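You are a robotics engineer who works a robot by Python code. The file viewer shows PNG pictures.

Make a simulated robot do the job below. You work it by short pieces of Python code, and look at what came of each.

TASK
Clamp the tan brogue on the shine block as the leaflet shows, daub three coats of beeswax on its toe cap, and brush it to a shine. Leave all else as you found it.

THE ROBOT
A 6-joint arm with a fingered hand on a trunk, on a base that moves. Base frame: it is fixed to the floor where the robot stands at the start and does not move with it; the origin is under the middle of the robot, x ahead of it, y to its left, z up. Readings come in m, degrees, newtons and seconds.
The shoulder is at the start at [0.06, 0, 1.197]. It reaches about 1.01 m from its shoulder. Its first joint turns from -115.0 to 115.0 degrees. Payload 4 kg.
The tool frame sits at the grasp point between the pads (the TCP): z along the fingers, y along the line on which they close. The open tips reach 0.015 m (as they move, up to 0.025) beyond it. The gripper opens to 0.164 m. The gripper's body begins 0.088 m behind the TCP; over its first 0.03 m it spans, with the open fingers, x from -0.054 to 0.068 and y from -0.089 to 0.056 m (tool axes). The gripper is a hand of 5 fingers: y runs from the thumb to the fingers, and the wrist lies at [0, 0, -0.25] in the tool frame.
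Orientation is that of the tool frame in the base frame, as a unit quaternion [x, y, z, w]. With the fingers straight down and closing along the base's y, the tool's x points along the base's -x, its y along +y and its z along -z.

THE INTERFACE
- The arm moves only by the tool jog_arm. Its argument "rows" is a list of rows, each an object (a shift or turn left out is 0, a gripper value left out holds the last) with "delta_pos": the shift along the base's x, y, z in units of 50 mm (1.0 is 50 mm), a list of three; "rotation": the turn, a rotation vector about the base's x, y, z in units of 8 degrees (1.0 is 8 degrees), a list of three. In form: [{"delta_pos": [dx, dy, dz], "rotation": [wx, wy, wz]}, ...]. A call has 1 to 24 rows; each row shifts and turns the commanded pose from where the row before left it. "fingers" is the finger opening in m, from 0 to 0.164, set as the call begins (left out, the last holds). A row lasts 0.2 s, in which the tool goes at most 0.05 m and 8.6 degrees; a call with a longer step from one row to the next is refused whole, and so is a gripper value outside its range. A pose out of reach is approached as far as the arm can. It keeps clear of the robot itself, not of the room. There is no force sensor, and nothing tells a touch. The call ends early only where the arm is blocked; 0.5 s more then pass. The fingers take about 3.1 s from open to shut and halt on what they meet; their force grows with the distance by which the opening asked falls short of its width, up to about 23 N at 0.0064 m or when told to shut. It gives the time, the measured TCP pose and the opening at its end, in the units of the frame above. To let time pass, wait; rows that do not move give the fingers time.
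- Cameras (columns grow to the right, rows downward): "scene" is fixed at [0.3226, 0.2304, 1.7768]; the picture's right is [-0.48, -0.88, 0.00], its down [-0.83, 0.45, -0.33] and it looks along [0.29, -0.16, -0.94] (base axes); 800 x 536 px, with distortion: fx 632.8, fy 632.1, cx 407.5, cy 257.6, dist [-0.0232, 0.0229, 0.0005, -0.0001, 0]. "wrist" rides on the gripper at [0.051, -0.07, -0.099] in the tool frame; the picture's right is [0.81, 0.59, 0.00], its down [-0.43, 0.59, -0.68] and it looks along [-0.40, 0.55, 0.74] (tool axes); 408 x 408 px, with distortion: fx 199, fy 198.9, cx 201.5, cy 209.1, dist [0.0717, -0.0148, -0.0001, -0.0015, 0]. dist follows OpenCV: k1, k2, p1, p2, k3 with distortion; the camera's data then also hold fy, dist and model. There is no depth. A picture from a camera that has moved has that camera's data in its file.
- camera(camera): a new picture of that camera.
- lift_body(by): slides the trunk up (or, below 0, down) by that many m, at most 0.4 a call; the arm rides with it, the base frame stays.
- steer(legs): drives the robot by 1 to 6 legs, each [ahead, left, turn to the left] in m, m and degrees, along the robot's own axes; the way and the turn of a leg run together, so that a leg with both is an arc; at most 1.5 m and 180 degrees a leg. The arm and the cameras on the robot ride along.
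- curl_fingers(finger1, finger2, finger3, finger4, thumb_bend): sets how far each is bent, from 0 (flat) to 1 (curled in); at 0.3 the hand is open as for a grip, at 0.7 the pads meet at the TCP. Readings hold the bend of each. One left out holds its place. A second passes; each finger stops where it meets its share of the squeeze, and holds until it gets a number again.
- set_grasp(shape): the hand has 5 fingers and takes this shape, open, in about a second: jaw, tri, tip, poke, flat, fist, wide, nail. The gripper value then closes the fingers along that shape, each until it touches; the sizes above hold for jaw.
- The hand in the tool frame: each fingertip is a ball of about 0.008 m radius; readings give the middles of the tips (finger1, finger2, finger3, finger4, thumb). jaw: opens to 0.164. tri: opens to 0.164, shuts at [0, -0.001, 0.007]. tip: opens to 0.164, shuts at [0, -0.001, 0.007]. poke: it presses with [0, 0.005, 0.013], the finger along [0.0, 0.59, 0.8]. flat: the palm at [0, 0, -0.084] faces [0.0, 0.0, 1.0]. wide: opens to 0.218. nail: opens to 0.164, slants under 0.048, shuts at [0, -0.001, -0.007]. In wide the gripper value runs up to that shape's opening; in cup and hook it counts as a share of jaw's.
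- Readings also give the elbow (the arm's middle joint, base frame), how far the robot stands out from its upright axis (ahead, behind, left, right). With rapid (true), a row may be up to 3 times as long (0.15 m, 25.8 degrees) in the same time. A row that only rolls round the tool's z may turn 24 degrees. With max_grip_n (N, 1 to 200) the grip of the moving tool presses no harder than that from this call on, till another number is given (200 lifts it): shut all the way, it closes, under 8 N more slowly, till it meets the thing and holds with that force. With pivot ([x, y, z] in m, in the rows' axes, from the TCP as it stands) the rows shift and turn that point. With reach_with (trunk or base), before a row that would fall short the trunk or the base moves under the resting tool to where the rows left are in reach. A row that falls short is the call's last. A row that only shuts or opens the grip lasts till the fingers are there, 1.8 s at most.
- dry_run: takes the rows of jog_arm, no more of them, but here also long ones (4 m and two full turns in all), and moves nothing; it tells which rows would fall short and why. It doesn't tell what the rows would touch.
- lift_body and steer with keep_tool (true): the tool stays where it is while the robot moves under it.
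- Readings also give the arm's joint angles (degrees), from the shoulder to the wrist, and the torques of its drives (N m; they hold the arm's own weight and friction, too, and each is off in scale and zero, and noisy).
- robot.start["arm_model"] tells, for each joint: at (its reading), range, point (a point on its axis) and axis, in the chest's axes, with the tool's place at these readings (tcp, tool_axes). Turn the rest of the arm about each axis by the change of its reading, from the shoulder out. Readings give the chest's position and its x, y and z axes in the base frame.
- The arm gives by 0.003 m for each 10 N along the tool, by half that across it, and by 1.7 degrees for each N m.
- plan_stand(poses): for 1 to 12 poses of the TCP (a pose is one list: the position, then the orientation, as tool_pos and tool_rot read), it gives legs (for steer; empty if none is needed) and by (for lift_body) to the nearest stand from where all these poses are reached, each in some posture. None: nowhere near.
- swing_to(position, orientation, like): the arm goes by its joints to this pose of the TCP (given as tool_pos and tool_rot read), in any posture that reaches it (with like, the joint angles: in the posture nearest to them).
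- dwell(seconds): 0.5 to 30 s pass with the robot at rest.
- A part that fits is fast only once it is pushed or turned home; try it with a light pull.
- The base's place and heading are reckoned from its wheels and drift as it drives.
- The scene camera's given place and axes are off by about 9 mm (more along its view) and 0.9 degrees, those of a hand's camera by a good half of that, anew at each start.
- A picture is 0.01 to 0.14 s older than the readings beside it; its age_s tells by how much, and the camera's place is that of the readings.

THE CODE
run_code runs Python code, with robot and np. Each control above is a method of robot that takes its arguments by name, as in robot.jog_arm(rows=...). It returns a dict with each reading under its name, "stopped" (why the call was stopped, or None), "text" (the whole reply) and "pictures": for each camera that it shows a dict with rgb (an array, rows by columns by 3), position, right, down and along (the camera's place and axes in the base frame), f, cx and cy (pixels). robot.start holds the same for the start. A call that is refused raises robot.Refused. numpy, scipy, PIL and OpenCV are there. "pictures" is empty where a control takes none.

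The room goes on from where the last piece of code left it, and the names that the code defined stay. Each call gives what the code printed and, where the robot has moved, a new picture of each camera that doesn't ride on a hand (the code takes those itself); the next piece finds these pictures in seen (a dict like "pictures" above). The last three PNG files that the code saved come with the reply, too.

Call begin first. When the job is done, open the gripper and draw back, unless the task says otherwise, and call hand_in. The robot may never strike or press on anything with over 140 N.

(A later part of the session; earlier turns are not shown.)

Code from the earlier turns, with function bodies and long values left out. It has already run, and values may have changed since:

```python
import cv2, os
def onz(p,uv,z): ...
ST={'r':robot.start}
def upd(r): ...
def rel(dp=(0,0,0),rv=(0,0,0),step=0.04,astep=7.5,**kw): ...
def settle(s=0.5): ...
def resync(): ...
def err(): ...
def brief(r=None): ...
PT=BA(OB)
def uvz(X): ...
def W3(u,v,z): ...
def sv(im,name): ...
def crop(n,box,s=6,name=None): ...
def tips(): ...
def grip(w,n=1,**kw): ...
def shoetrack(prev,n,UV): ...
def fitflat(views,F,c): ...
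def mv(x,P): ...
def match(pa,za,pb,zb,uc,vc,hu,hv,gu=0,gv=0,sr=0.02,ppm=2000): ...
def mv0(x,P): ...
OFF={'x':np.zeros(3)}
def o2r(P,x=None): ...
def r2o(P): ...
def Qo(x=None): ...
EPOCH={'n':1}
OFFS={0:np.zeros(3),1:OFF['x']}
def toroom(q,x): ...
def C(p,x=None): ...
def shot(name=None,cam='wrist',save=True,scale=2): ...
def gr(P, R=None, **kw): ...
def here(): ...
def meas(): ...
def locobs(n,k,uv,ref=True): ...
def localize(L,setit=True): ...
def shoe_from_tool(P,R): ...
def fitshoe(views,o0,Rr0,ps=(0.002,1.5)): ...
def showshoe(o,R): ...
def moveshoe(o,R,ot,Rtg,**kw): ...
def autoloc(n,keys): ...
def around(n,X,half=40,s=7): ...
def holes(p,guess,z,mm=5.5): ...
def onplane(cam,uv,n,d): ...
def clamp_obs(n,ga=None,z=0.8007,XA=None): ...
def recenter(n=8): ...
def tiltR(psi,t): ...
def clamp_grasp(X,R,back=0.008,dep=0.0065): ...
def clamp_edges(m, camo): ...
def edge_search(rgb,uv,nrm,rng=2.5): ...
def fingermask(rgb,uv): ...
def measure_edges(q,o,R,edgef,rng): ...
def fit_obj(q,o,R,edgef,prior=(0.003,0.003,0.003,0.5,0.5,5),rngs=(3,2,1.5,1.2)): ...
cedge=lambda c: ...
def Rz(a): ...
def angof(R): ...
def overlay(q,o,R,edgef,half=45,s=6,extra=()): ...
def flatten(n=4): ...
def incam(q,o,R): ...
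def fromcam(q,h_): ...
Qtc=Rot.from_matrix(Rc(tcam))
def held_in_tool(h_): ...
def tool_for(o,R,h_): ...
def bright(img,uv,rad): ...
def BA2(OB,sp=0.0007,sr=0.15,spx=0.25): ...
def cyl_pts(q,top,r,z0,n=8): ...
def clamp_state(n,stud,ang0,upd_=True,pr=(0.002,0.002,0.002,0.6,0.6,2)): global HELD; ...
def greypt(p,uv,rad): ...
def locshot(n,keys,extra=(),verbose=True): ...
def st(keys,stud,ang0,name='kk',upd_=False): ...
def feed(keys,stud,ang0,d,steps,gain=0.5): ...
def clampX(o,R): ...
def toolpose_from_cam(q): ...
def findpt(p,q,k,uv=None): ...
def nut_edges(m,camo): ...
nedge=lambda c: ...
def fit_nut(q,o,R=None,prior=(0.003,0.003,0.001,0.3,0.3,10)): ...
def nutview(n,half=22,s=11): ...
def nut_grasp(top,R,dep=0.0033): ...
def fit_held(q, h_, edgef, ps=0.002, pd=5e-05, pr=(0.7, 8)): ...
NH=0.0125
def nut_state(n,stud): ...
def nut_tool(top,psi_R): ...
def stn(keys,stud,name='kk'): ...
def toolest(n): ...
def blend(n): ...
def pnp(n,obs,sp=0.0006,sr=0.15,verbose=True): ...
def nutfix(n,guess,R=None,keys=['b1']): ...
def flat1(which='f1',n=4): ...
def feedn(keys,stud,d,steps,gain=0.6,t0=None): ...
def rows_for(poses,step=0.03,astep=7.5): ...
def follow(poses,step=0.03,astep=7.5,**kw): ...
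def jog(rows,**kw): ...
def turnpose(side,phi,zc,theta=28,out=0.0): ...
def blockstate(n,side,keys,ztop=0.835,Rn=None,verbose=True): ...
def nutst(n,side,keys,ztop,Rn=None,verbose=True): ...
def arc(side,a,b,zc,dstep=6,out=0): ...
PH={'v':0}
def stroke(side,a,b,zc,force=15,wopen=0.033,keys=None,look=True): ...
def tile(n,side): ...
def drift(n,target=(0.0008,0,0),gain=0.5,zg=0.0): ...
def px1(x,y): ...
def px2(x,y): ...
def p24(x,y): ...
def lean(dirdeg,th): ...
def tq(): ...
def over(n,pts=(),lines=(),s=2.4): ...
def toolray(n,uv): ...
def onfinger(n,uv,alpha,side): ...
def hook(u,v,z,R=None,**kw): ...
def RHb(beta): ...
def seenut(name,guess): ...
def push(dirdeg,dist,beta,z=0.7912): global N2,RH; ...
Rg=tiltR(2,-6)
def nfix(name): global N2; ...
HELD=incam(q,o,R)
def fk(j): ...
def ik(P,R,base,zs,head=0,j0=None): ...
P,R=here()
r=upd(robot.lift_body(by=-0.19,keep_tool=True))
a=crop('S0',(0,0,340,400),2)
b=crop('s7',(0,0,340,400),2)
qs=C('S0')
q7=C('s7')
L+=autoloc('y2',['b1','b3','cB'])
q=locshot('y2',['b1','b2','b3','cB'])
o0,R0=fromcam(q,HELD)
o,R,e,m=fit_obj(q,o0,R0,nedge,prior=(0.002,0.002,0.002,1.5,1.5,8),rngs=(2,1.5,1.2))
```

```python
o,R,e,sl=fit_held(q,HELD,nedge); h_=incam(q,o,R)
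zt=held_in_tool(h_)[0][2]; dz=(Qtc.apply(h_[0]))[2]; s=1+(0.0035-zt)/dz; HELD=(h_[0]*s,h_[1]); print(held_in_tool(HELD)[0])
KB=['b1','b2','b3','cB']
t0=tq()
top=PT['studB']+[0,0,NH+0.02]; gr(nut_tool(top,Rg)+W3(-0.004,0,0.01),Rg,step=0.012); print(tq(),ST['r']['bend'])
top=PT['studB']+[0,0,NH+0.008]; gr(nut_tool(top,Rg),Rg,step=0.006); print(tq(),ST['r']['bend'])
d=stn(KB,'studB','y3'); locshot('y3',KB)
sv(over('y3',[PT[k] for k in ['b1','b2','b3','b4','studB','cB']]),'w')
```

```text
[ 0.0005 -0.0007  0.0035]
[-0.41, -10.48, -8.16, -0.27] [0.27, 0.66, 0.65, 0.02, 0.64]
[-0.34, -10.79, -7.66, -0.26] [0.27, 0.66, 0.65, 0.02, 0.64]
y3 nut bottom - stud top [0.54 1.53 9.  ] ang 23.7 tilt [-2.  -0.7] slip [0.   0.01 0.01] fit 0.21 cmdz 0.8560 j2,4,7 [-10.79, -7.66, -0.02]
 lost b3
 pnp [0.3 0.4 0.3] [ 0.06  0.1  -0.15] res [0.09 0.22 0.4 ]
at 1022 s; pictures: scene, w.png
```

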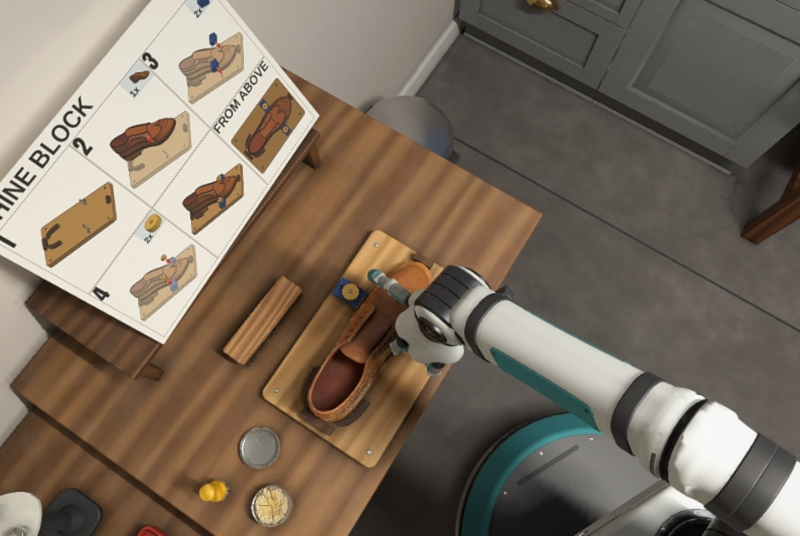

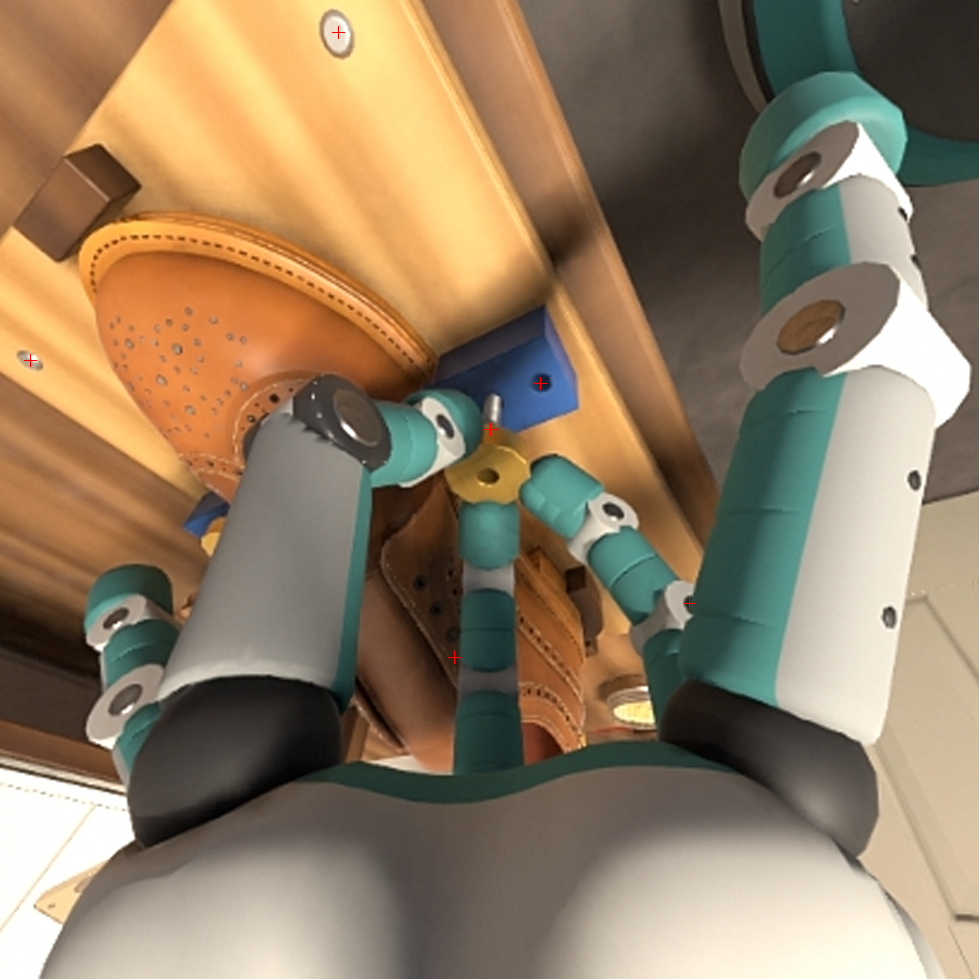

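```python
KB=['b1','b2','cB']
P,R=here(); c=P+R.apply(held_in_tool(HELD)[0]); Q=lean(0,1.2)*lean(90,0.4); Rg=Q*R
gr(c-Rg.apply(held_in_tool(HELD)[0])+W3(-0.0005,-0.0015,-0.003),Rg,step=0.003); d=stn(KB,'studB'); t0=ST['r']['joint torques']
d=feedn(KB,'studB',d,[2.5,1.5,1.0,1.0,1.0,1.0],t0=t0)
sv(crop('kk',(160,140,250,230),8),'w')
```

```text
kk nut bottom - stud top [0.55 0.83 5.83] ang 24.8 tilt [-1.1 -0.1] slip [0.04 0.01 0.03] fit 0.19 cmdz 0.8530 j2,4,7 [-10.77, -7.72, -0.05]
kk nut bottom - stud top [0.47 0.75 2.93] ang 26.3 tilt [-0.9 -0.2] slip [0.01 0.02 0.03] fit 0.16 cmdz 0.8505 j2,4,7 [-10.58, -7.65, -0.05]
kk nut bottom - stud top [0.82 0.59 1.72] ang 26.9 tilt [-1.  -0.2] slip [0.02 0.03 0.03] fit 0.15 cmdz 0.8490 j2,4,7 [-10.85, -7.47, -0.05]
kk nut bottom - stud top [ 0.28 -0.1   0.59] ang 25.6 tilt [-0.9 -0.2] slip [0.01 0.01 0.02] fit 0.16 cmdz 0.8480 j2,4,7 [-10.84, -7.85, 0.0]
kk nut bottom - stud top [ 0.07  0.42 -0.55] ang 26.3 tilt [-0.9  0. ] slip [-0.01  0.03  0.02] fit 0.19 cmdz 0.8470 j2,4,7 [-10.86, -7.4, -0.04]
kk nut bottom - stud top [ 0.41 -0.01 -1.2 ] ang 26.6 tilt [-0.9  0. ] slip [-0.04  0.05  0.02] fit 0.20 cmdz 0.8460 j2,4,7 [-10.75, -7.75, -0.02]
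kk nut bottom - stud top [-0.31  0.22 -2.71] ang 25.4 tilt [-1.2 -0.2] slip [0.01 0.02 0.02] fit 0.20 cmdz 0.8450 j2,4,7 [-10.84, -7.25, -0.02]
at 1029 s; pictures: scene, w.png
```

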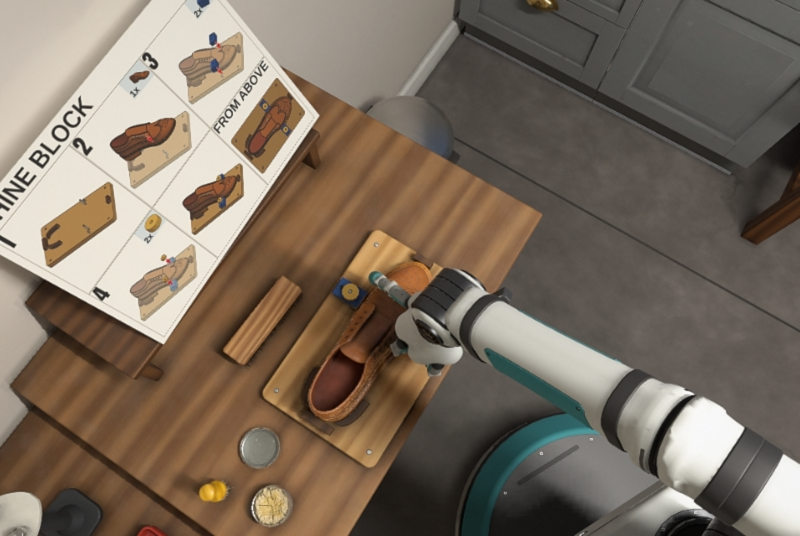

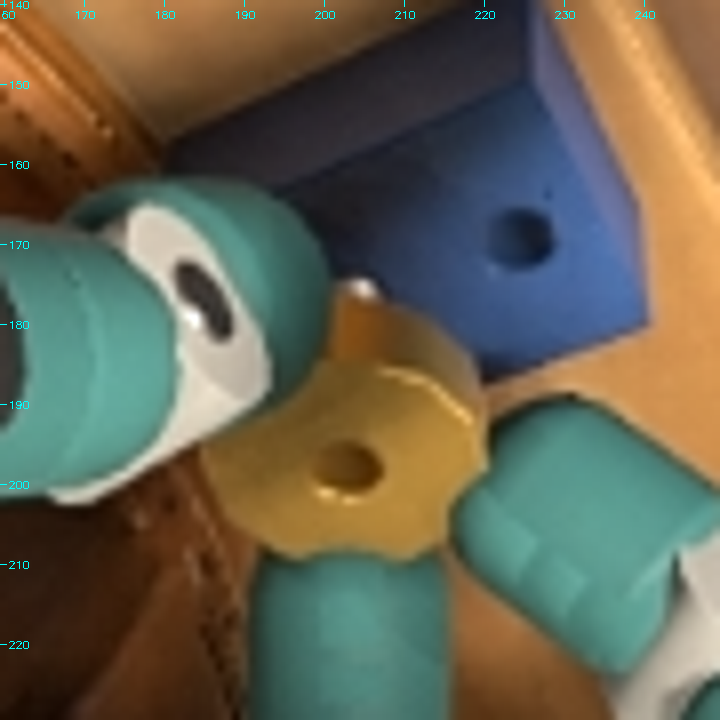

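```python
d=feedn(KB,'studB',d,[1.2,1.2,1.2,1.2,1.0,1.0,0.8],gain=0.4,t0=t0); print(ST['r']['bend'])
sv(crop('kk',(160,140,250,230),8),'w')
```

```text
kk nut bottom - stud top [-0.05  0.06 -3.87] ang 25.2 tilt [-1.1 -0.2] slip [-0.02  0.04  0.02] fit 0.20 cmdz 0.8438 j2,4,7 [-11.07, -7.83, -0.05]
kk nut bottom - stud top [-0.38 -0.58 -4.17] ang 23.4 tilt [-2.1  0.2] slip [ 0.13 -0.06  0.03] fit 0.20 cmdz 0.8426 j2,4,7 [-10.51, -7.6, -0.09]
kk nut bottom - stud top [-0.24 -0.21 -5.65] ang 24.9 tilt [-3.   0.3] slip [ 0.25 -0.01  0.14] fit 0.20 cmdz 0.8414 j2,4,7 [-9.62, -6.15, -0.11]
kk nut bottom - stud top [ 0.12 -0.7  -8.06] ang 24.1 tilt [-1.1 -0.3] slip [ 0.74 -0.4   0.13] fit 0.19 cmdz 0.8402 j2,4,7 [-11.03, -5.52, -0.01]
contact
[0.27, 0.66, 0.65, 0.02, 0.64]
at 1033 s; pictures: scene, w.png
```

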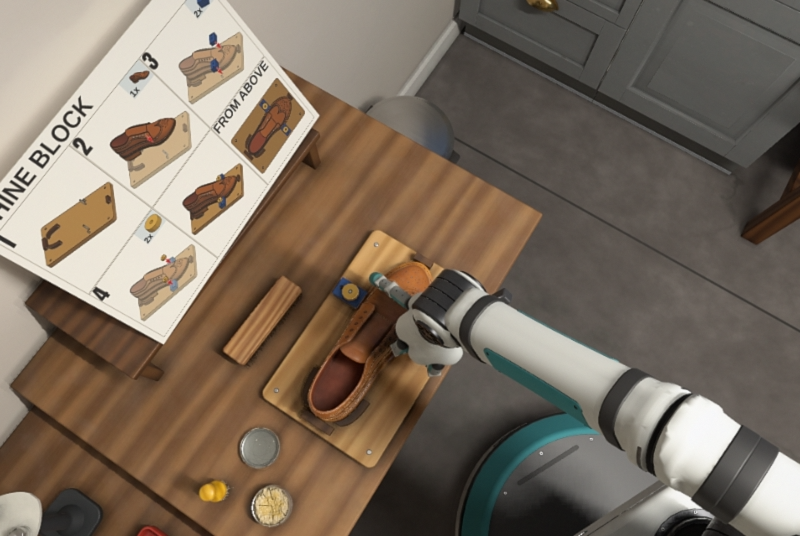

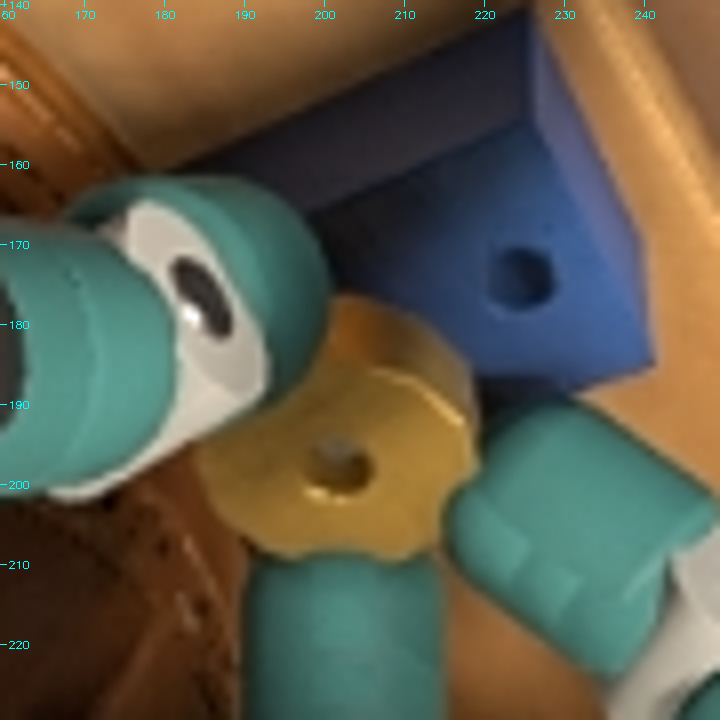

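```python
grip(0.031,max_grip_n=12); print(tq(),ST['r']['bend'])
rel(W3(-0.001,0,0.006),step=0.003); rel(W3(-0.004,0,0.022),step=0.008); settle(); print(tq(),ST['r']['bend'],ST['r']['width'])
shot('y4',save=False); o,R=nutst('y4','B',KB,0.836)
sv(np.hstack([cv2.resize(over('y4'),(720,720)),crop('y4',(160,125,250,215),8)]),'w')
```

```text
[-0.54, -10.49, -7.48, -0.23] [0.09, 0.63, 0.63, 0.0, 0.63]
[-0.33, -9.94, -7.66, -0.26] [0.0, 0.63, 0.63, 0.0, 0.63] 0.0303
y4 nut top 0.8356 ang 27.7 fit 0.15/40 tool-cmd [-0.3  2.5  0.7] tq [-0.33, -9.94, -1.2, -7.66, 0.11, -0.26, 0.0]
at 1037 s; pictures: scene, w.png
```

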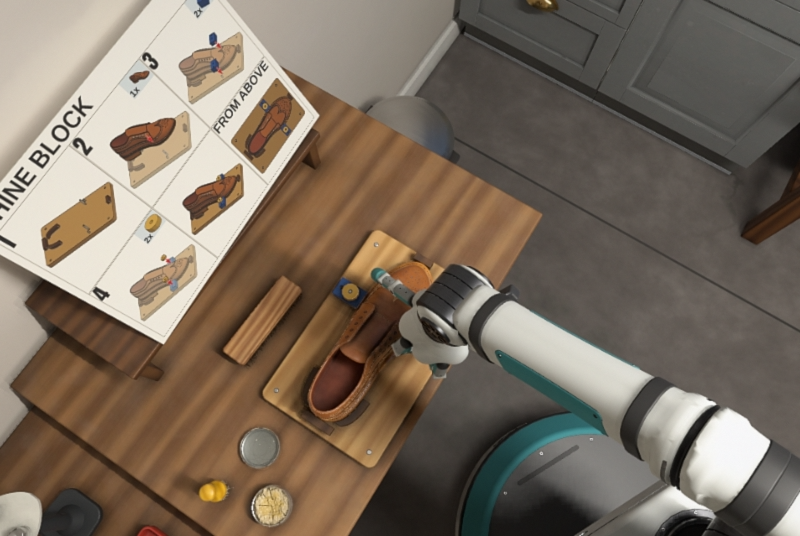

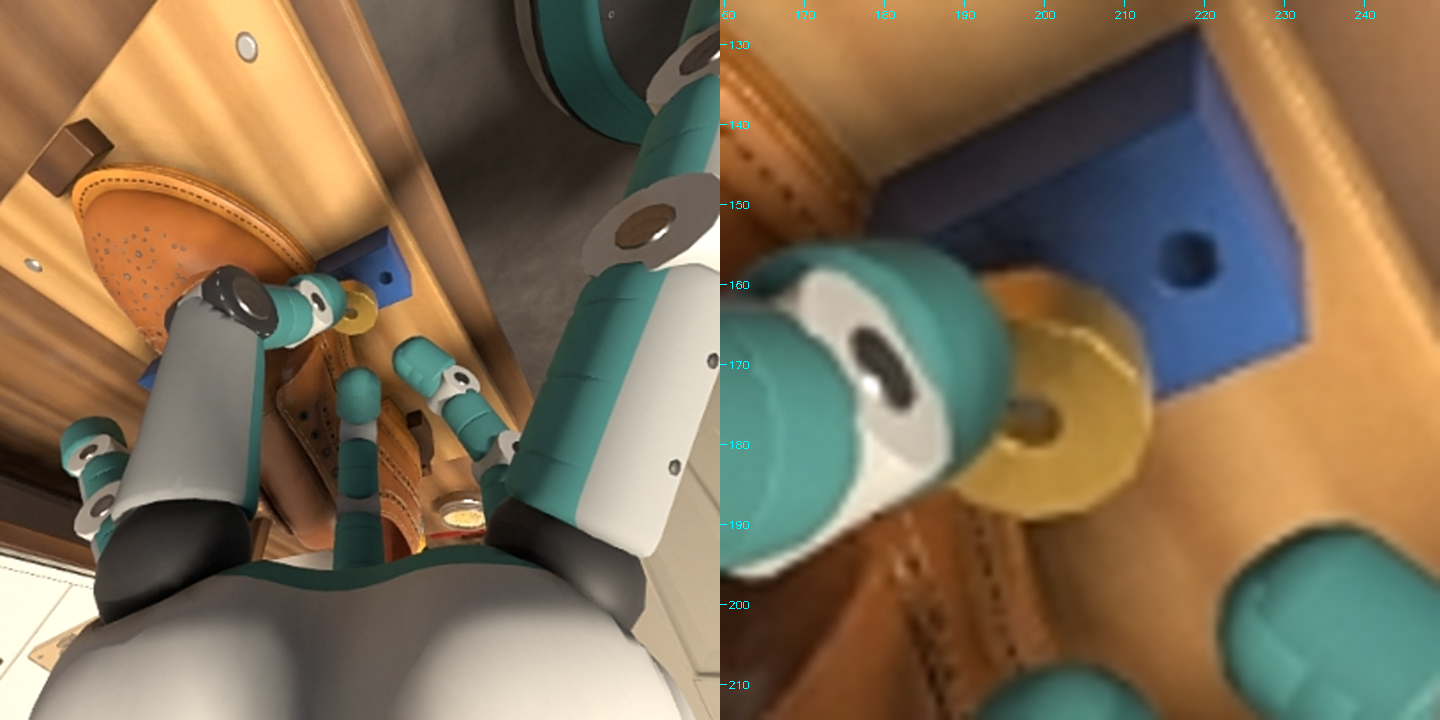

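```python
drift('y4',target=(0,0,0),gain=0.8,zg=0.8)
P,R=turnpose('B',0,0.833,out=0.03); gr(P+W3(0,0,0.005),R,step=0.01,astep=5); PH['v']=0; brief()
poses=arc('B',0,42,0.833,7,out=0.03)+arc('B',42,-15,0.833,7,out=0.03)
print(robot.dry_run(rows=rows_for(poses,0.03,8))['text'])
gr(*turnpose('B',0,0.833,out=0.015),step=0.01); print(tq())
shot('y5',save=False); locshot('y5',['b1','b2','b3','b4','cA','cB'])
sv(over('y5',[PT[k] for k in ['b1','b2','b3','b4','studB','cB']]),'w')
```

```text
t 1040.2 pos [0.4563 0.114  0.8712] yaw 12.8 err [-0.5  2.  -1.4] [-0.2 -0.1  0.3] w 0.0303 j [-17.6, -3.8, 0.0, 131.9, 11.3, 24.7, -91.7] 
every row is in reach
fingertips at the last pose, as now bent (base frame): [[0.35, 0.091, 0.821], [0.448, 0.137, 0.858], [0.473, 0.134, 0.869], [0.551, 0.067, 0.921], [0.459, 0.094, 0.857]]
[-0.72, -7.94, -7.3, -0.57]
 lost b1
 lost b3
 lost b4
 lost cB
 pnp [0.5 0.  0.1] [-0.08  0.15  0.11] res [0.07 0.24]
at 1042 s; pictures: scene, w.png
```

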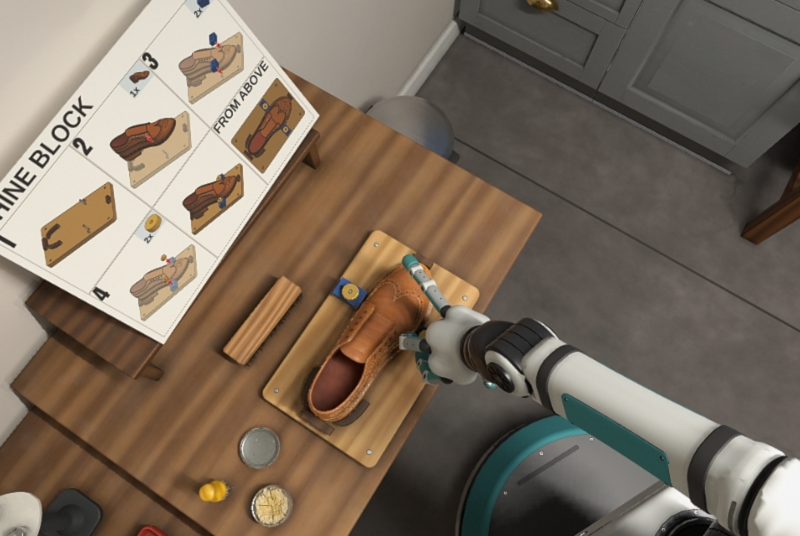

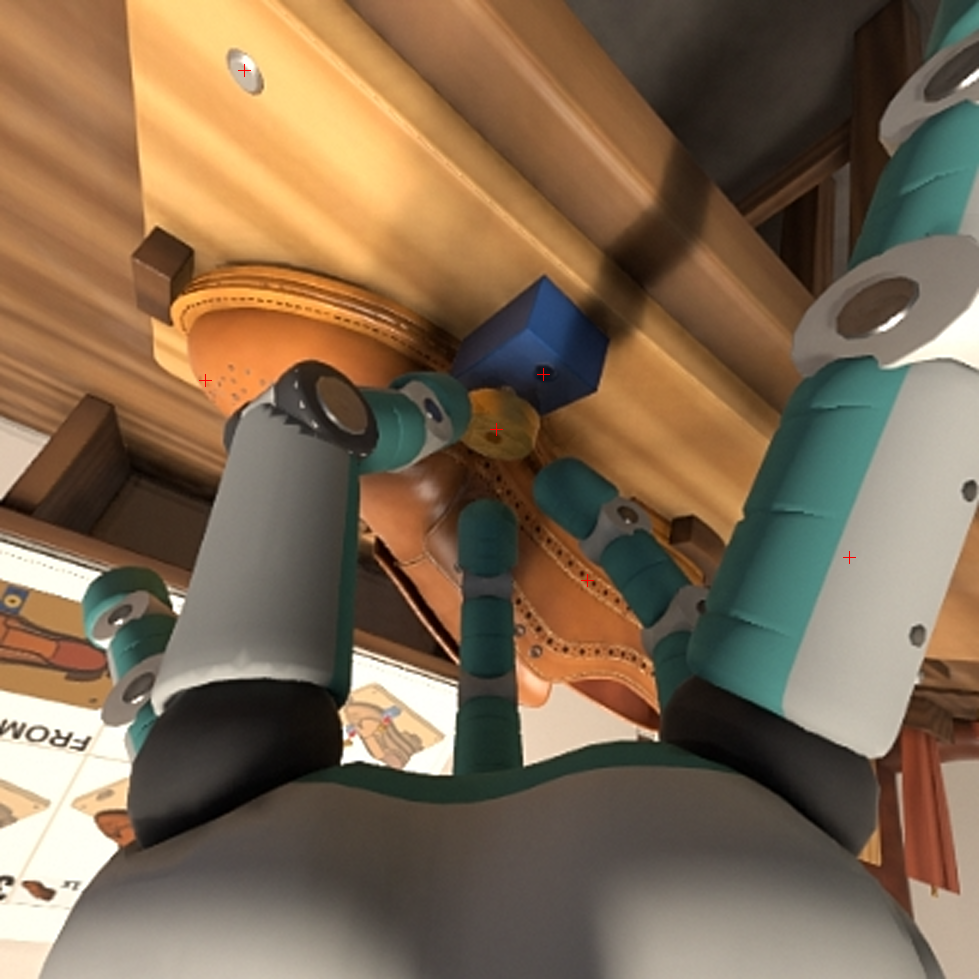

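```python
KB2=['b2','cB']
gr(*turnpose('B',0,0.833,out=0.006),step=0.005); print(tq(),ST['r']['bend'])
gr(*turnpose('B',0,0.833),step=0.003); print(tq(),ST['r']['bend'])
shot('y6',save=False); nutst('y6','B',KB2,0.8356)
for a,b in [(0,-15),(-15,0),(0,15),(15,30),(30,42)]:
    follow(arc('B',a,b,0.833,6),astep=8); settle(); PH['v']=b; print(b,tq(),ST['r']['bend'],err()[0].round(1))
    shot('y7_%d'%b,save=False)
sv(np.hstack([over(n,[PT[k] for k in ['b1','b2','b3','studB','cB']],s=1.6) for n in ('y7_-15','y7_15','y7_42')]),'w')
```

```text
[-0.44, -7.83, -7.45, -0.57] [0.0, 0.63, 0.63, 0.0, 0.63]
[-0.59, -8.47, -8.13, -0.87] [0.0, 0.63, 0.63, 0.0, 0.63]
y6 nut top 0.8360 ang 22.4 fit 0.41/63 tool-cmd [ 0.1  1.2 -1.1] tq [-0.59, -8.47, -1.32, -8.13, 0.28, -0.87, -0.03]
-15 [-0.03, -7.77, -8.96, -1.16] [0.0, 0.63, 0.63, 0.0, 0.63] [-0.5  2.4 -0. ]
0 [-0.99, -7.39, -8.5, -0.91] [0.0, 0.63, 0.61, 0.0, 0.63] [ 1.   0.6 -0.1]
15 [-0.7, -8.72, -6.95, -0.42] [0.0, 0.63, 0.62, 0.0, 0.63] [ 2.2  0.7 -1.5]
30 [-0.53, -9.15, -7.0, -0.35] [0.0, 0.63, 0.62, 0.0, 0.63] [ 2.5  0.9 -0.4]
42 [-0.49, -10.19, -6.7, -0.24] [0.0, 0.63, 0.62, 0.0, 0.63] [ 0.6  1.4 -1.3]
at 1052 s; pictures: scene, w.png
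```

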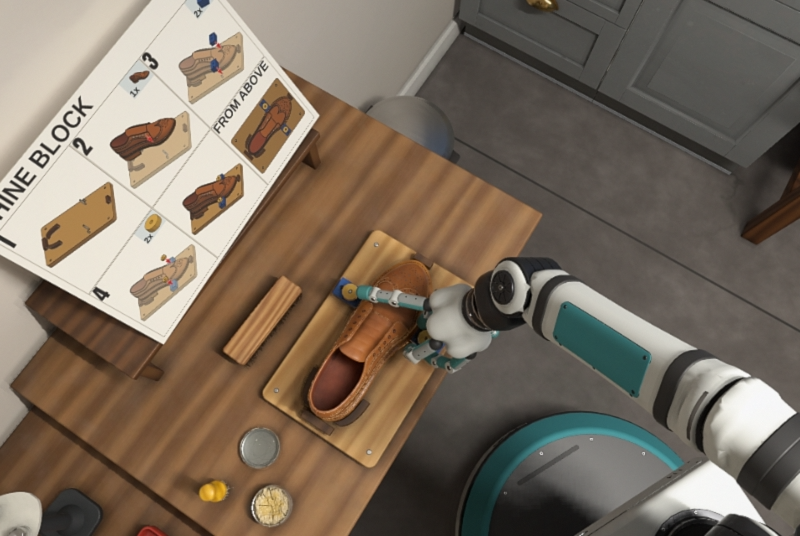

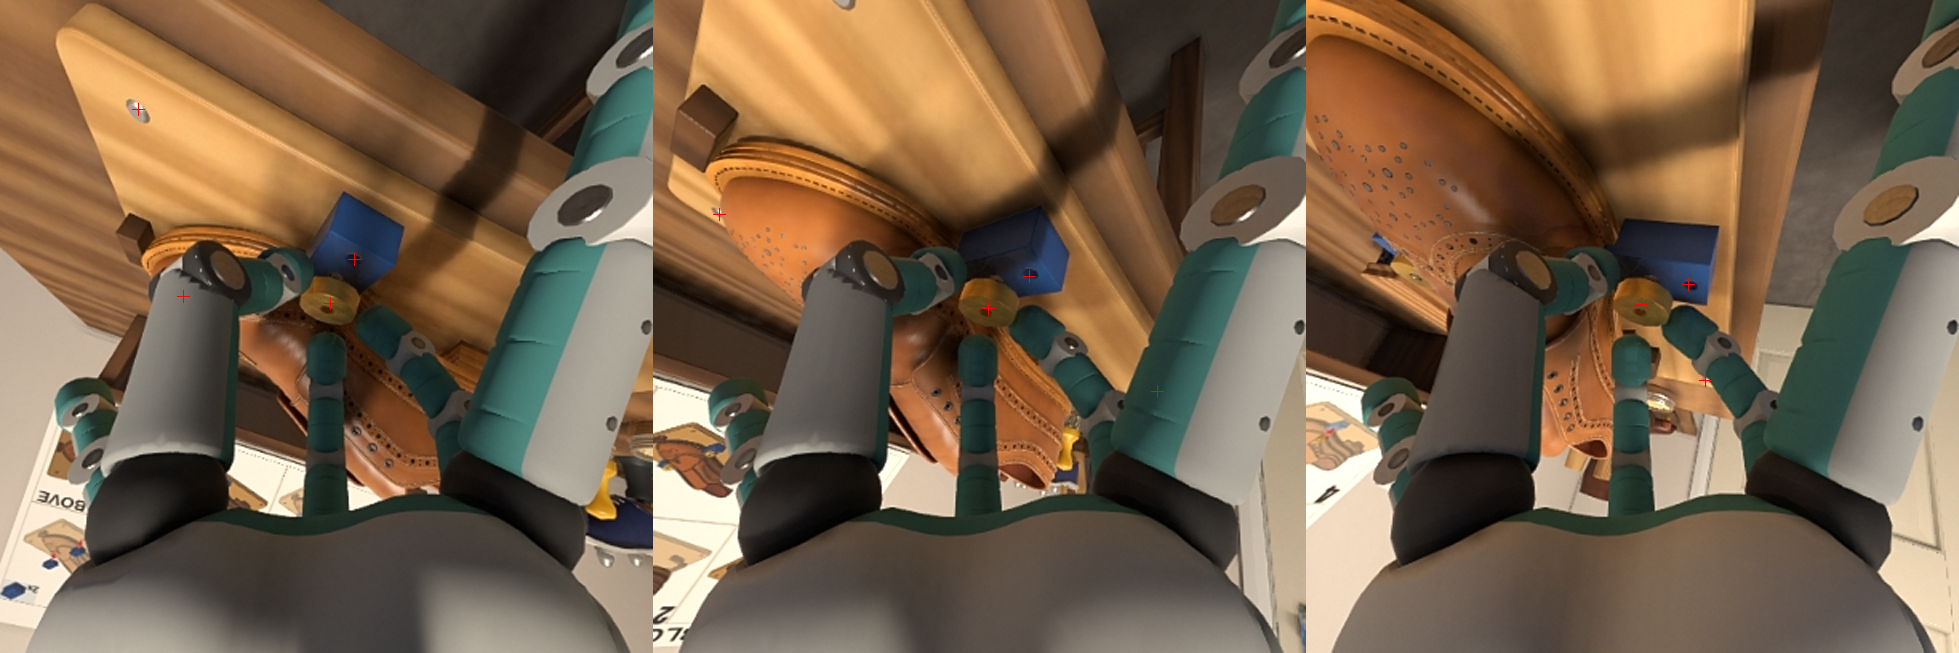

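```python
tl=[]
for i in range(4):
    o,R=stroke('B',42,-15,0.8330,wopen=0.033,keys=KB2); tl.append(np.array(tile('t7','B'))); drift('t7',target=(-0.0005,0,0),gain=0.4,zg=0.2); print(ST['r']['bend'])
sv(np.hstack(tl),'tl')
```

```text
end tq [-4.41, -8.03, -1.2, -5.65, 0.74, -0.48, -0.06] err [ 3.   0.5 -0.2] [ 0.1 -0.3  0.2]
t7 nut top 0.8364 ang 0.4 fit 0.35/63 tool-cmd [0.8 0.8 0.3] tq [-0.56, -8.04, -1.65, -7.26, 0.18, -0.62, 0.01]
[0.0, 0.62, 0.63, 0.0, 0.61]
  end tq [-3.23, -6.22, -1.24, -5.21, 0.55, -0.45, -0.05] err [ 2.2  1.  -0.2] [ 0.1 -0.5  0.3]
t7 nut top 0.8356 ang 9.5 fit 0.40/65 tool-cmd [ 0.8  0.6 -1.3] tq [-0.46, -7.99, -1.28, -7.83, 0.16, -0.76, 0.04]
[0.08, 0.62, 0.62, 0.11, 0.61]
  end tq [-1.09, -7.77, -1.41, -6.56, 0.21, -0.53, -0.2] err [ 1.4 -0.1 -0.5] [ 0.2 -0.3  0.4]
t7 nut top 0.8355 ang 21.5 fit 0.35/63 tool-cmd [ 0.6  1.3 -0.9] tq [-0.36, -8.26, -1.54, -7.87, 0.27, -0.79, 0.01]
[0.0, 0.62, 0.61, 0.0, 0.62]
  end tq [-3.31, -7.61, -1.32, -7.02, 0.48, -0.71, -0.13] err [1.2 0.1 0.1] [-0.  -0.2  0.3]
t7 nut top 0.8354 ang 23.3 fit 0.34/64 tool-cmd [ 0.3  0.5 -0.6] tq [-0.7, -7.57, -1.59, -8.04, 0.15, -0.72, 0.01]
[0.0, 0.62, 0.61, 0.08, 0.61]
at 1084 s; pictures: scene, tl.png
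```

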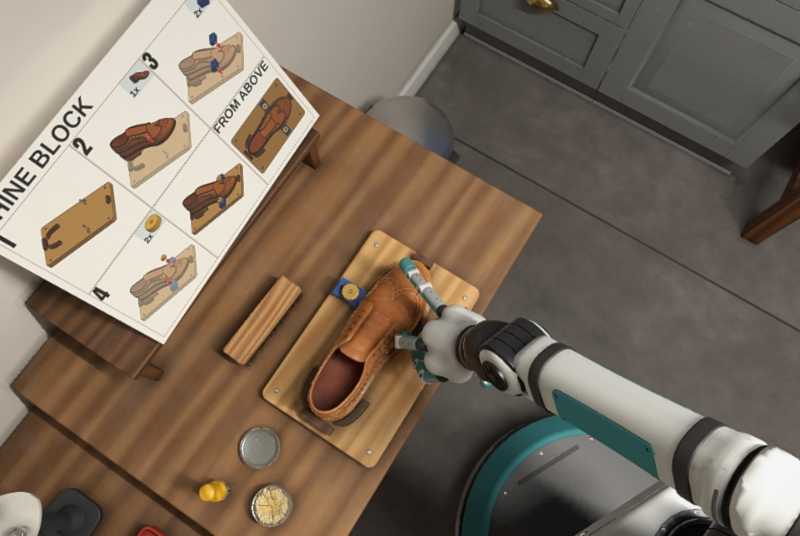

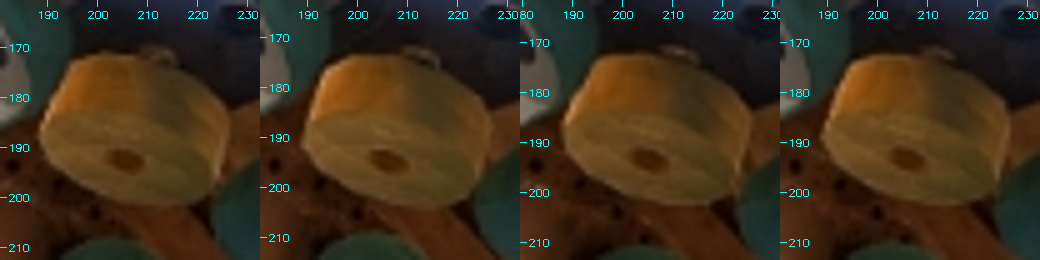

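```python
tl=[]
for i in range(12):
    zc=0.8326-0.00013*i
    o,R=stroke('B',42,-15,zc,wopen=0.033,keys=KB2); tl.append(np.array(tile('t7','B'))); drift('t7',target=(-0.0005,0,0),gain=0.4,zg=0.2)
    if ST['r']['bend'][1]>0.66 or ST['r']['stopped']: print('check',ST['r']['bend']); break
while len(tl)<12: tl.append(tl[-1]*0)
sv(np.vstack([np.hstack(tl[:6]),np.hstack(tl[6:])]),'tl')
```

```text
end tq [-3.59, -7.94, -1.48, -7.32, 0.43, -0.82, 0.04] err [ 1.2 -0.3 -0.7] [ 0.1 -0.4  0. ]
t7 nut top 0.8351 ang 16.6 fit 0.36/62 tool-cmd [ 0.2  0.2 -0.4] tq [-0.71, -7.63, -1.3, -7.21, 0.11, -0.58, 0.04]
  end tq [-0.54, -7.62, -1.6, -7.0, 0.16, -0.48, -0.15] err [-0.1  0.2  0.4] [ 0.1 -0.   0.3]
t7 nut top 0.8350 ang 9.1 fit 0.39/65 tool-cmd [-0.4  0.4 -0.5] tq [-0.61, -8.03, -1.46, -6.9, 0.14, -0.59, -0.03]
  end tq [-2.21, -8.02, -1.45, -7.08, 0.31, -0.63, -0.09] err [-0.1  0.4  0. ] [ 0.1 -0.3  0.4]
t7 nut top 0.8349 ang 12.7 fit 0.37/65 tool-cmd [-1.2 -0.4 -1.2] tq [-0.61, -7.97, -1.47, -7.16, 0.17, -0.59, -0.02]
  end tq [-2.09, -7.67, -1.4, -6.46, 0.25, -0.42, 0.02] err [ 0.4 -0.7  0.6] [ 0.  -0.4  0.5]
t7 nut top 0.8348 ang 30.0 fit 0.31/64 tool-cmd [0.1 0.5 0.3] tq [-0.83, -8.16, -1.39, -7.04, 0.15, -0.6, -0.01]
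  end tq [-0.78, -7.38, -1.4, -6.82, 0.12, -0.56, -0.06] err [-0.3 -0.6  0.6] [ 0.2 -0.2  0.2]
t7 nut top 0.8345 ang 6.6 fit 0.31/65 tool-cmd [-1.7  0.2  0.3] tq [-0.55, -7.8, -1.46, -7.08, 0.16, -0.62, 0.0]
  end tq [-2.06, -7.16, -1.35, -5.26, 0.27, -0.2, 0.04] err [ 0.4 -0.9 -0.2] [-0.  -0.3  0.2]
t7 nut top 0.8344 ang 4.1 fit 0.34/65 tool-cmd [-0.5  0.6 -0.1] tq [-0.65, -7.56, -1.39, -7.19, 0.11, -0.61, 0.01]
  end tq [-2.48, -7.73, -1.33, -6.49, 0.3, -0.4, 0.03] err [ 1.  -0.4 -0.3] [ 0.1 -0.3  0.4]
t7 nut top 0.8345 ang 17.7 fit 0.33/63 tool-cmd [-0.2  1.5 -0.5] tq [-0.55, -8.34, -1.31, -7.37, 0.17, -0.63, -0.03]
  end tq [-1.69, -7.17, -1.46, -6.88, 0.38, -0.52, -0.15] err [-0.3 -0.8  1. ] [ 0.1 -0.3  0.4]
t7 nut top 0.8342 ang 20.4 fit 0.35/63 tool-cmd [-0.5  1.1 -0.3] tq [-0.96, -8.12, -1.53, -7.13, 0.14, -0.64, -0.01]
  end tq [0.86, -7.18, -1.46, -6.88, -0.09, -0.66, -0.11] err [ 0.4 -0.8  0.8] [ 0.1 -0.4  0.2]
t7 nut top 0.8344 ang 0.4 fit 0.39/65 tool-cmd [-0.5 -0.8  0.9] tq [-0.82, -7.98, -1.3, -7.11, 0.18, -0.62, 0.04]
  end tq [-0.65, -7.31, -1.29, -6.43, 0.02, -0.6, -0.01] err [-0.8 -0.6  0.6] [ 0.  -0.2  0.1]
t7 nut top 0.8337 ang 13.8 fit 0.38/62 tool-cmd [-0.6  0.  -0.3] tq [-0.78, -8.09, -1.47, -7.05, 0.14, -0.61, -0.03]
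  end tq [-0.98, -7.12, -1.41, -8.27, -0.06, -1.01, 0.01] err [-0.8 -0.6  1.8] [0.2 0.1 0.3]
t7 nut top 0.8337 ang 0.2 fit 0.39/65 tool-cmd [ 0.  -0.1 -0.1] tq [-0.55, -8.01, -1.22, -7.61, 0.17, -0.72, -0.01]
  end tq [-0.74, -8.03, -1.35, -7.94, 0.2, -0.66, -0.12] err [-1.  -0.6  0.2] [-0.  -0.3  0.2]
t7 nut top 0.8338 ang 11.9 fit 0.34/62 tool-cmd [-0.4  0.7 -0.2] tq [-0.54, -8.29, -1.35, -7.25, 0.15, -0.59, 0.0]
at 1187 s; pictures: scene, tl.png
```

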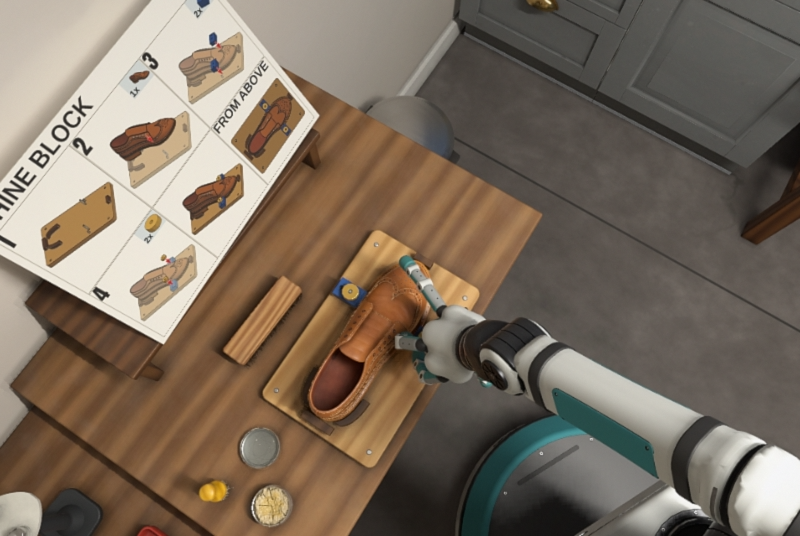

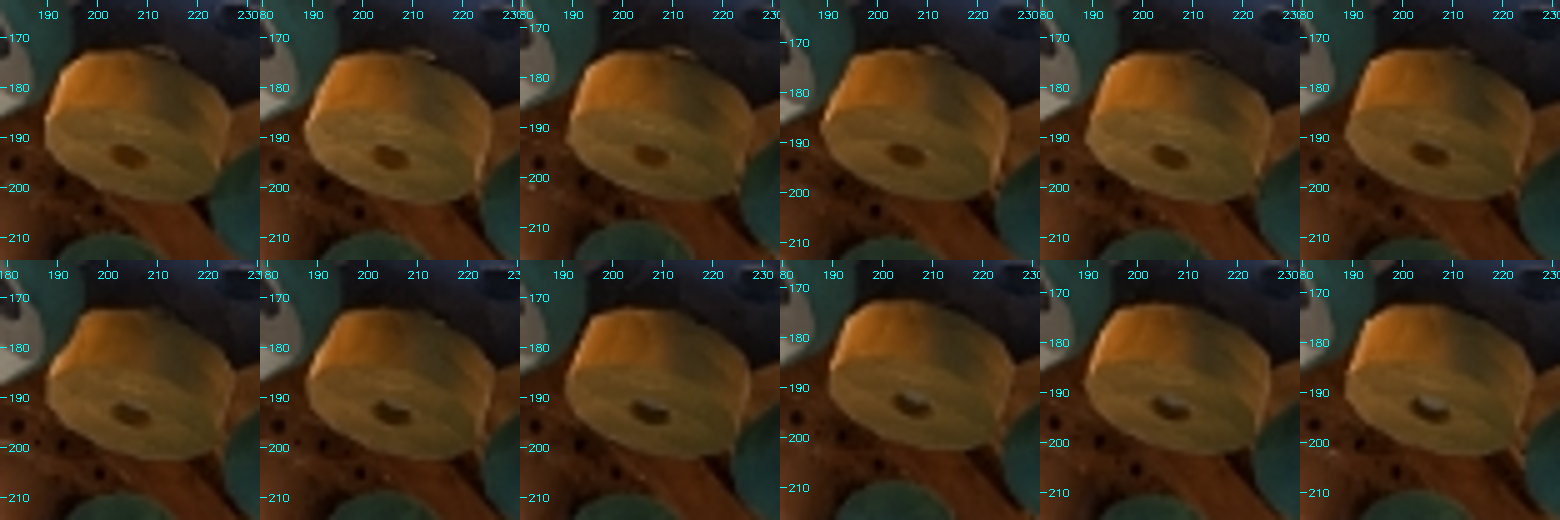

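```python
tl=[]
for i in range(12):
    zc=max(0.8311-0.00012*i,0.8298)
    o,R=stroke('B',42,-15,zc,wopen=0.033,keys=KB2); tl.append(np.array(tile('t7','B'))); drift('t7',target=(-0.0005,0,0),gain=0.4,zg=0.2)
    if ST['r']['bend'][1]>0.66 or ST['r']['stopped']: print('check',ST['r']['bend']); break
while len(tl)<12: tl.append(tl[-1]*0)
sv(np.vstack([np.hstack(tl[:6]),np.hstack(tl[6:])]),'tl')
```

```text
end tq [0.7, -6.35, -1.46, -6.75, 0.01, -0.38, -0.14] err [-1.   0.3  0.3] [ 0.4 -0.1  0.6]
t7 nut top 0.8335 ang 15.1 fit 0.35/62 tool-cmd [-0.3  0.2  0.5] tq [-0.91, -8.07, -1.48, -7.21, 0.18, -0.63, 0.0]
  end tq [-1.23, -7.39, -1.53, -5.4, 0.18, -0.31, -0.04] err [ 1.  -0.   0.4] [ 0.3 -0.3  0.4]
t7 nut top 0.8333 ang 22.8 fit 0.32/62 tool-cmd [-0.6  0.3 -0.6] tq [-0.56, -7.92, -1.48, -6.97, 0.14, -0.59, 0.0]
  end tq [-2.02, -7.61, -1.35, -5.94, 0.27, -0.47, -0.08] err [ 0.7 -0.8  0.1] [ 0.1 -0.   0. ]
t7 nut top 0.8336 ang 28.3 fit 0.37/66 tool-cmd [0.1 0.1 0.2] tq [-0.4, -7.91, -1.77, -7.43, 0.13, -0.74, 0.0]
  end tq [0.29, -7.13, -1.58, -5.69, 0.08, -0.25, -0.17] err [-1.7 -0.6 -0.5] [ 0.1 -0.4  0.2]
t7 nut top 0.8331 ang 11.4 fit 0.31/63 tool-cmd [-1.   0.3 -0.5] tq [-0.58, -7.94, -1.55, -7.0, 0.15, -0.6, 0.01]
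  end tq [0.05, -8.67, -1.32, -8.42, 0.01, -1.06, -0.1] err [-0.7 -0.9  0.2] [-0.1 -0.3  0.2]
t7 nut top 0.8330 ang 13.6 fit 0.29/62 tool-cmd [-0.5 -0.1 -0.4] tq [-0.63, -8.1, -1.23, -7.06, 0.17, -0.63, 0.03]
  end tq [-0.02, -8.2, -1.34, -8.22, -0.2, -0.88, -0.09] err [-0.8 -2.2  1.7] [-0.1 -0.   0.1]
t7 nut top 0.8327 ang 24.1 fit 0.30/61 tool-cmd [-1.  -0.9  0.3] tq [-0.39, -7.84, -1.51, -7.0, 0.15, -0.65, 0.0]
  end tq [-1.2, -7.79, -1.52, -8.08, 0.24, -0.78, -0.09] err [-0.5 -0.3 -0.9] [0.  0.1 0.5]
t7 nut top 0.8325 ang 4.8 fit 0.33/65 tool-cmd [-0.1  0.4 -0. ] tq [-0.73, -8.06, -1.38, -7.19, 0.22, -0.58, -0.04]
  end tq [-0.33, -6.92, -1.47, -7.12, 0.16, -0.62, -0.14] err [-1.1 -0.   0.2] [-0.1 -0.1  0.1]
t7 nut top 0.8323 ang 11.5 fit 0.37/64 tool-cmd [-0.2 -0.6  0.5] tq [-0.39, -8.04, -1.15, -7.46, 0.19, -0.72, 0.03]
  end tq [-2.18, -7.22, -1.48, -5.27, 0.27, -0.27, 0.01] err [-0.4 -1.4  0.6] [ 0.1 -0.2  0.3]
t7 nut top 0.8322 ang 15.2 fit 0.30/64 tool-cmd [-0.5  0.9 -0.4] tq [-0.49, -7.64, -1.56, -7.16, 0.13, -0.58, 0.03]
  end tq [-1.25, -7.63, -1.53, -5.66, 0.09, -0.2, -0.01] err [-0.7 -0.7  0.8] [-0.1 -0.4  0.4]
t7 nut top 0.8322 ang 0.2 fit 0.36/63 tool-cmd [-1.1  0.9 -0.4] tq [-0.53, -8.05, -1.29, -6.92, 0.12, -0.6, 0.02]
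  end tq [-0.83, -8.02, -1.29, -6.84, 0.01, -0.65, -0.08] err [-0.  -0.9  1.2] [-0.  -0.   0.2]
t7 nut top 0.8322 ang 2.3 fit 0.31/62 tool-cmd [-0.5  0.7  0. ] tq [-0.42, -8.21, -1.67, -7.09, 0.11, -0.62, 0.02]
  end tq [-2.18, -7.48, -1.37, -7.4, 0.34, -0.7, -0.09] err [-0.6 -1.3 -0.5] [-0.1 -0.2  0.4]
t7 nut top 0.8320 ang 12.7 fit 0.38/63 tool-cmd [-0.8 -0.3  0.4] tq [-0.45, -8.17, -1.7, -7.03, 0.13, -0.57, 0.0]
at 1290 s; pictures: scene, tl.png
```

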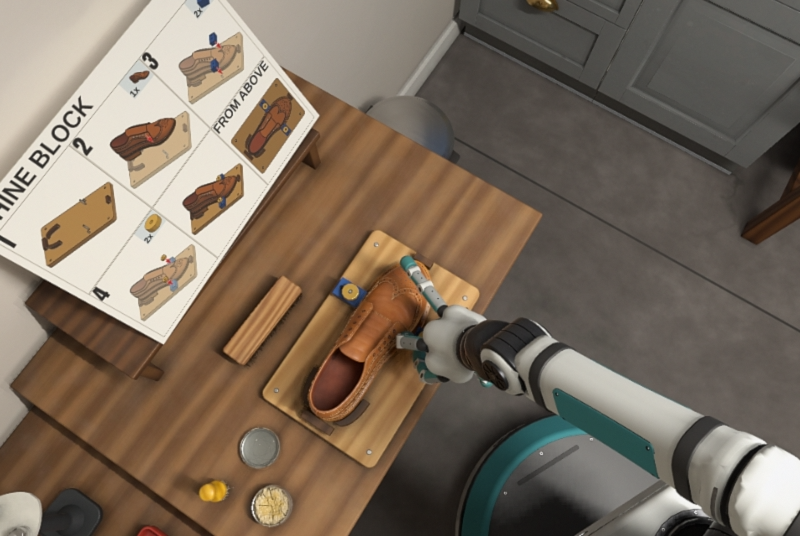

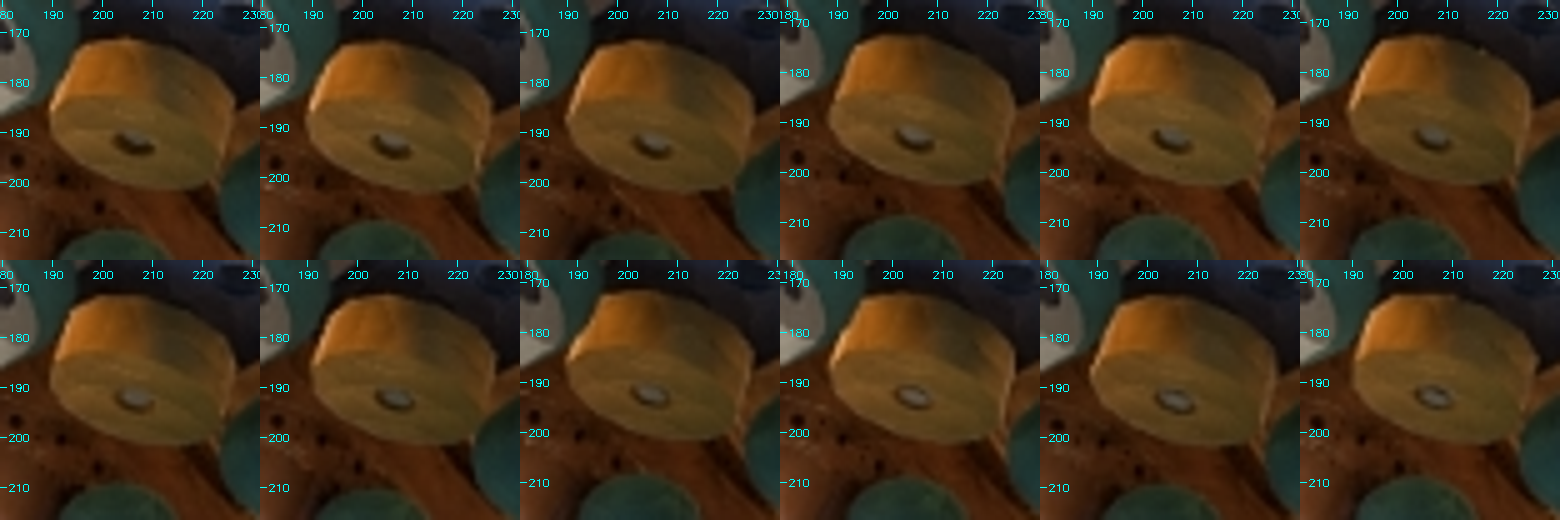

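```python
tl=[]
for i in range(3):
    o,R=stroke('B',42,-15,0.8297,wopen=0.034,keys=KB2); tl.append(np.array(tile('t7','B'))); drift('t7',target=(-0.0005,0,0),gain=0.4,zg=0.2); print(ST['r']['bend'])
    if ST['r']['bend'][1]>0.66 or ST['r']['stopped']: print('check',ST['r']['bend']); break
sv(np.hstack(tl),'tl')
```

```text
end tq [0.15, -6.95, -1.32, -6.93, 0.17, -0.44, -0.01] err [-0.1 -1.3  0.5] [0.3 0.1 0.4]
t7 nut top 0.8317 ang 9.5 fit 0.35/66 tool-cmd [-0.9 -0.9  0. ] tq [-0.46, -7.72, -1.49, -7.25, 0.09, -0.6, 0.01]
[0.0, 0.62, 0.61, 0.0, 0.61]
  end tq [-2.26, -7.26, -1.27, -5.58, 0.57, -0.36, 0.24] err [ 0.4 -0.4  0.2] [0.2 0.1 0.5]
t7 nut top 0.8316 ang 3.2 fit 0.30/63 tool-cmd [-0.9 -0.1 -0.4] tq [-0.52, -8.34, -1.68, -7.08, 0.13, -0.6, -0.01]
[0.0, 0.62, 0.61, 0.0, 0.61]
  end tq [-1.55, -6.2, -1.33, -4.0, 0.38, 0.12, 0.11] err [ 1.2  1.1 -0.6] [ 0.  -0.3  0.6]
t7 nut top 0.8319 ang 2.7 fit 0.30/64 tool-cmd [ 0.7  1.1 -0.4] tq [-0.35, -8.26, -1.26, -7.16, 0.19, -0.58, 0.0]
[0.0, 0.62, 0.62, 0.08, 0.62]
at 1316 s; pictures: scene, tl.png
```

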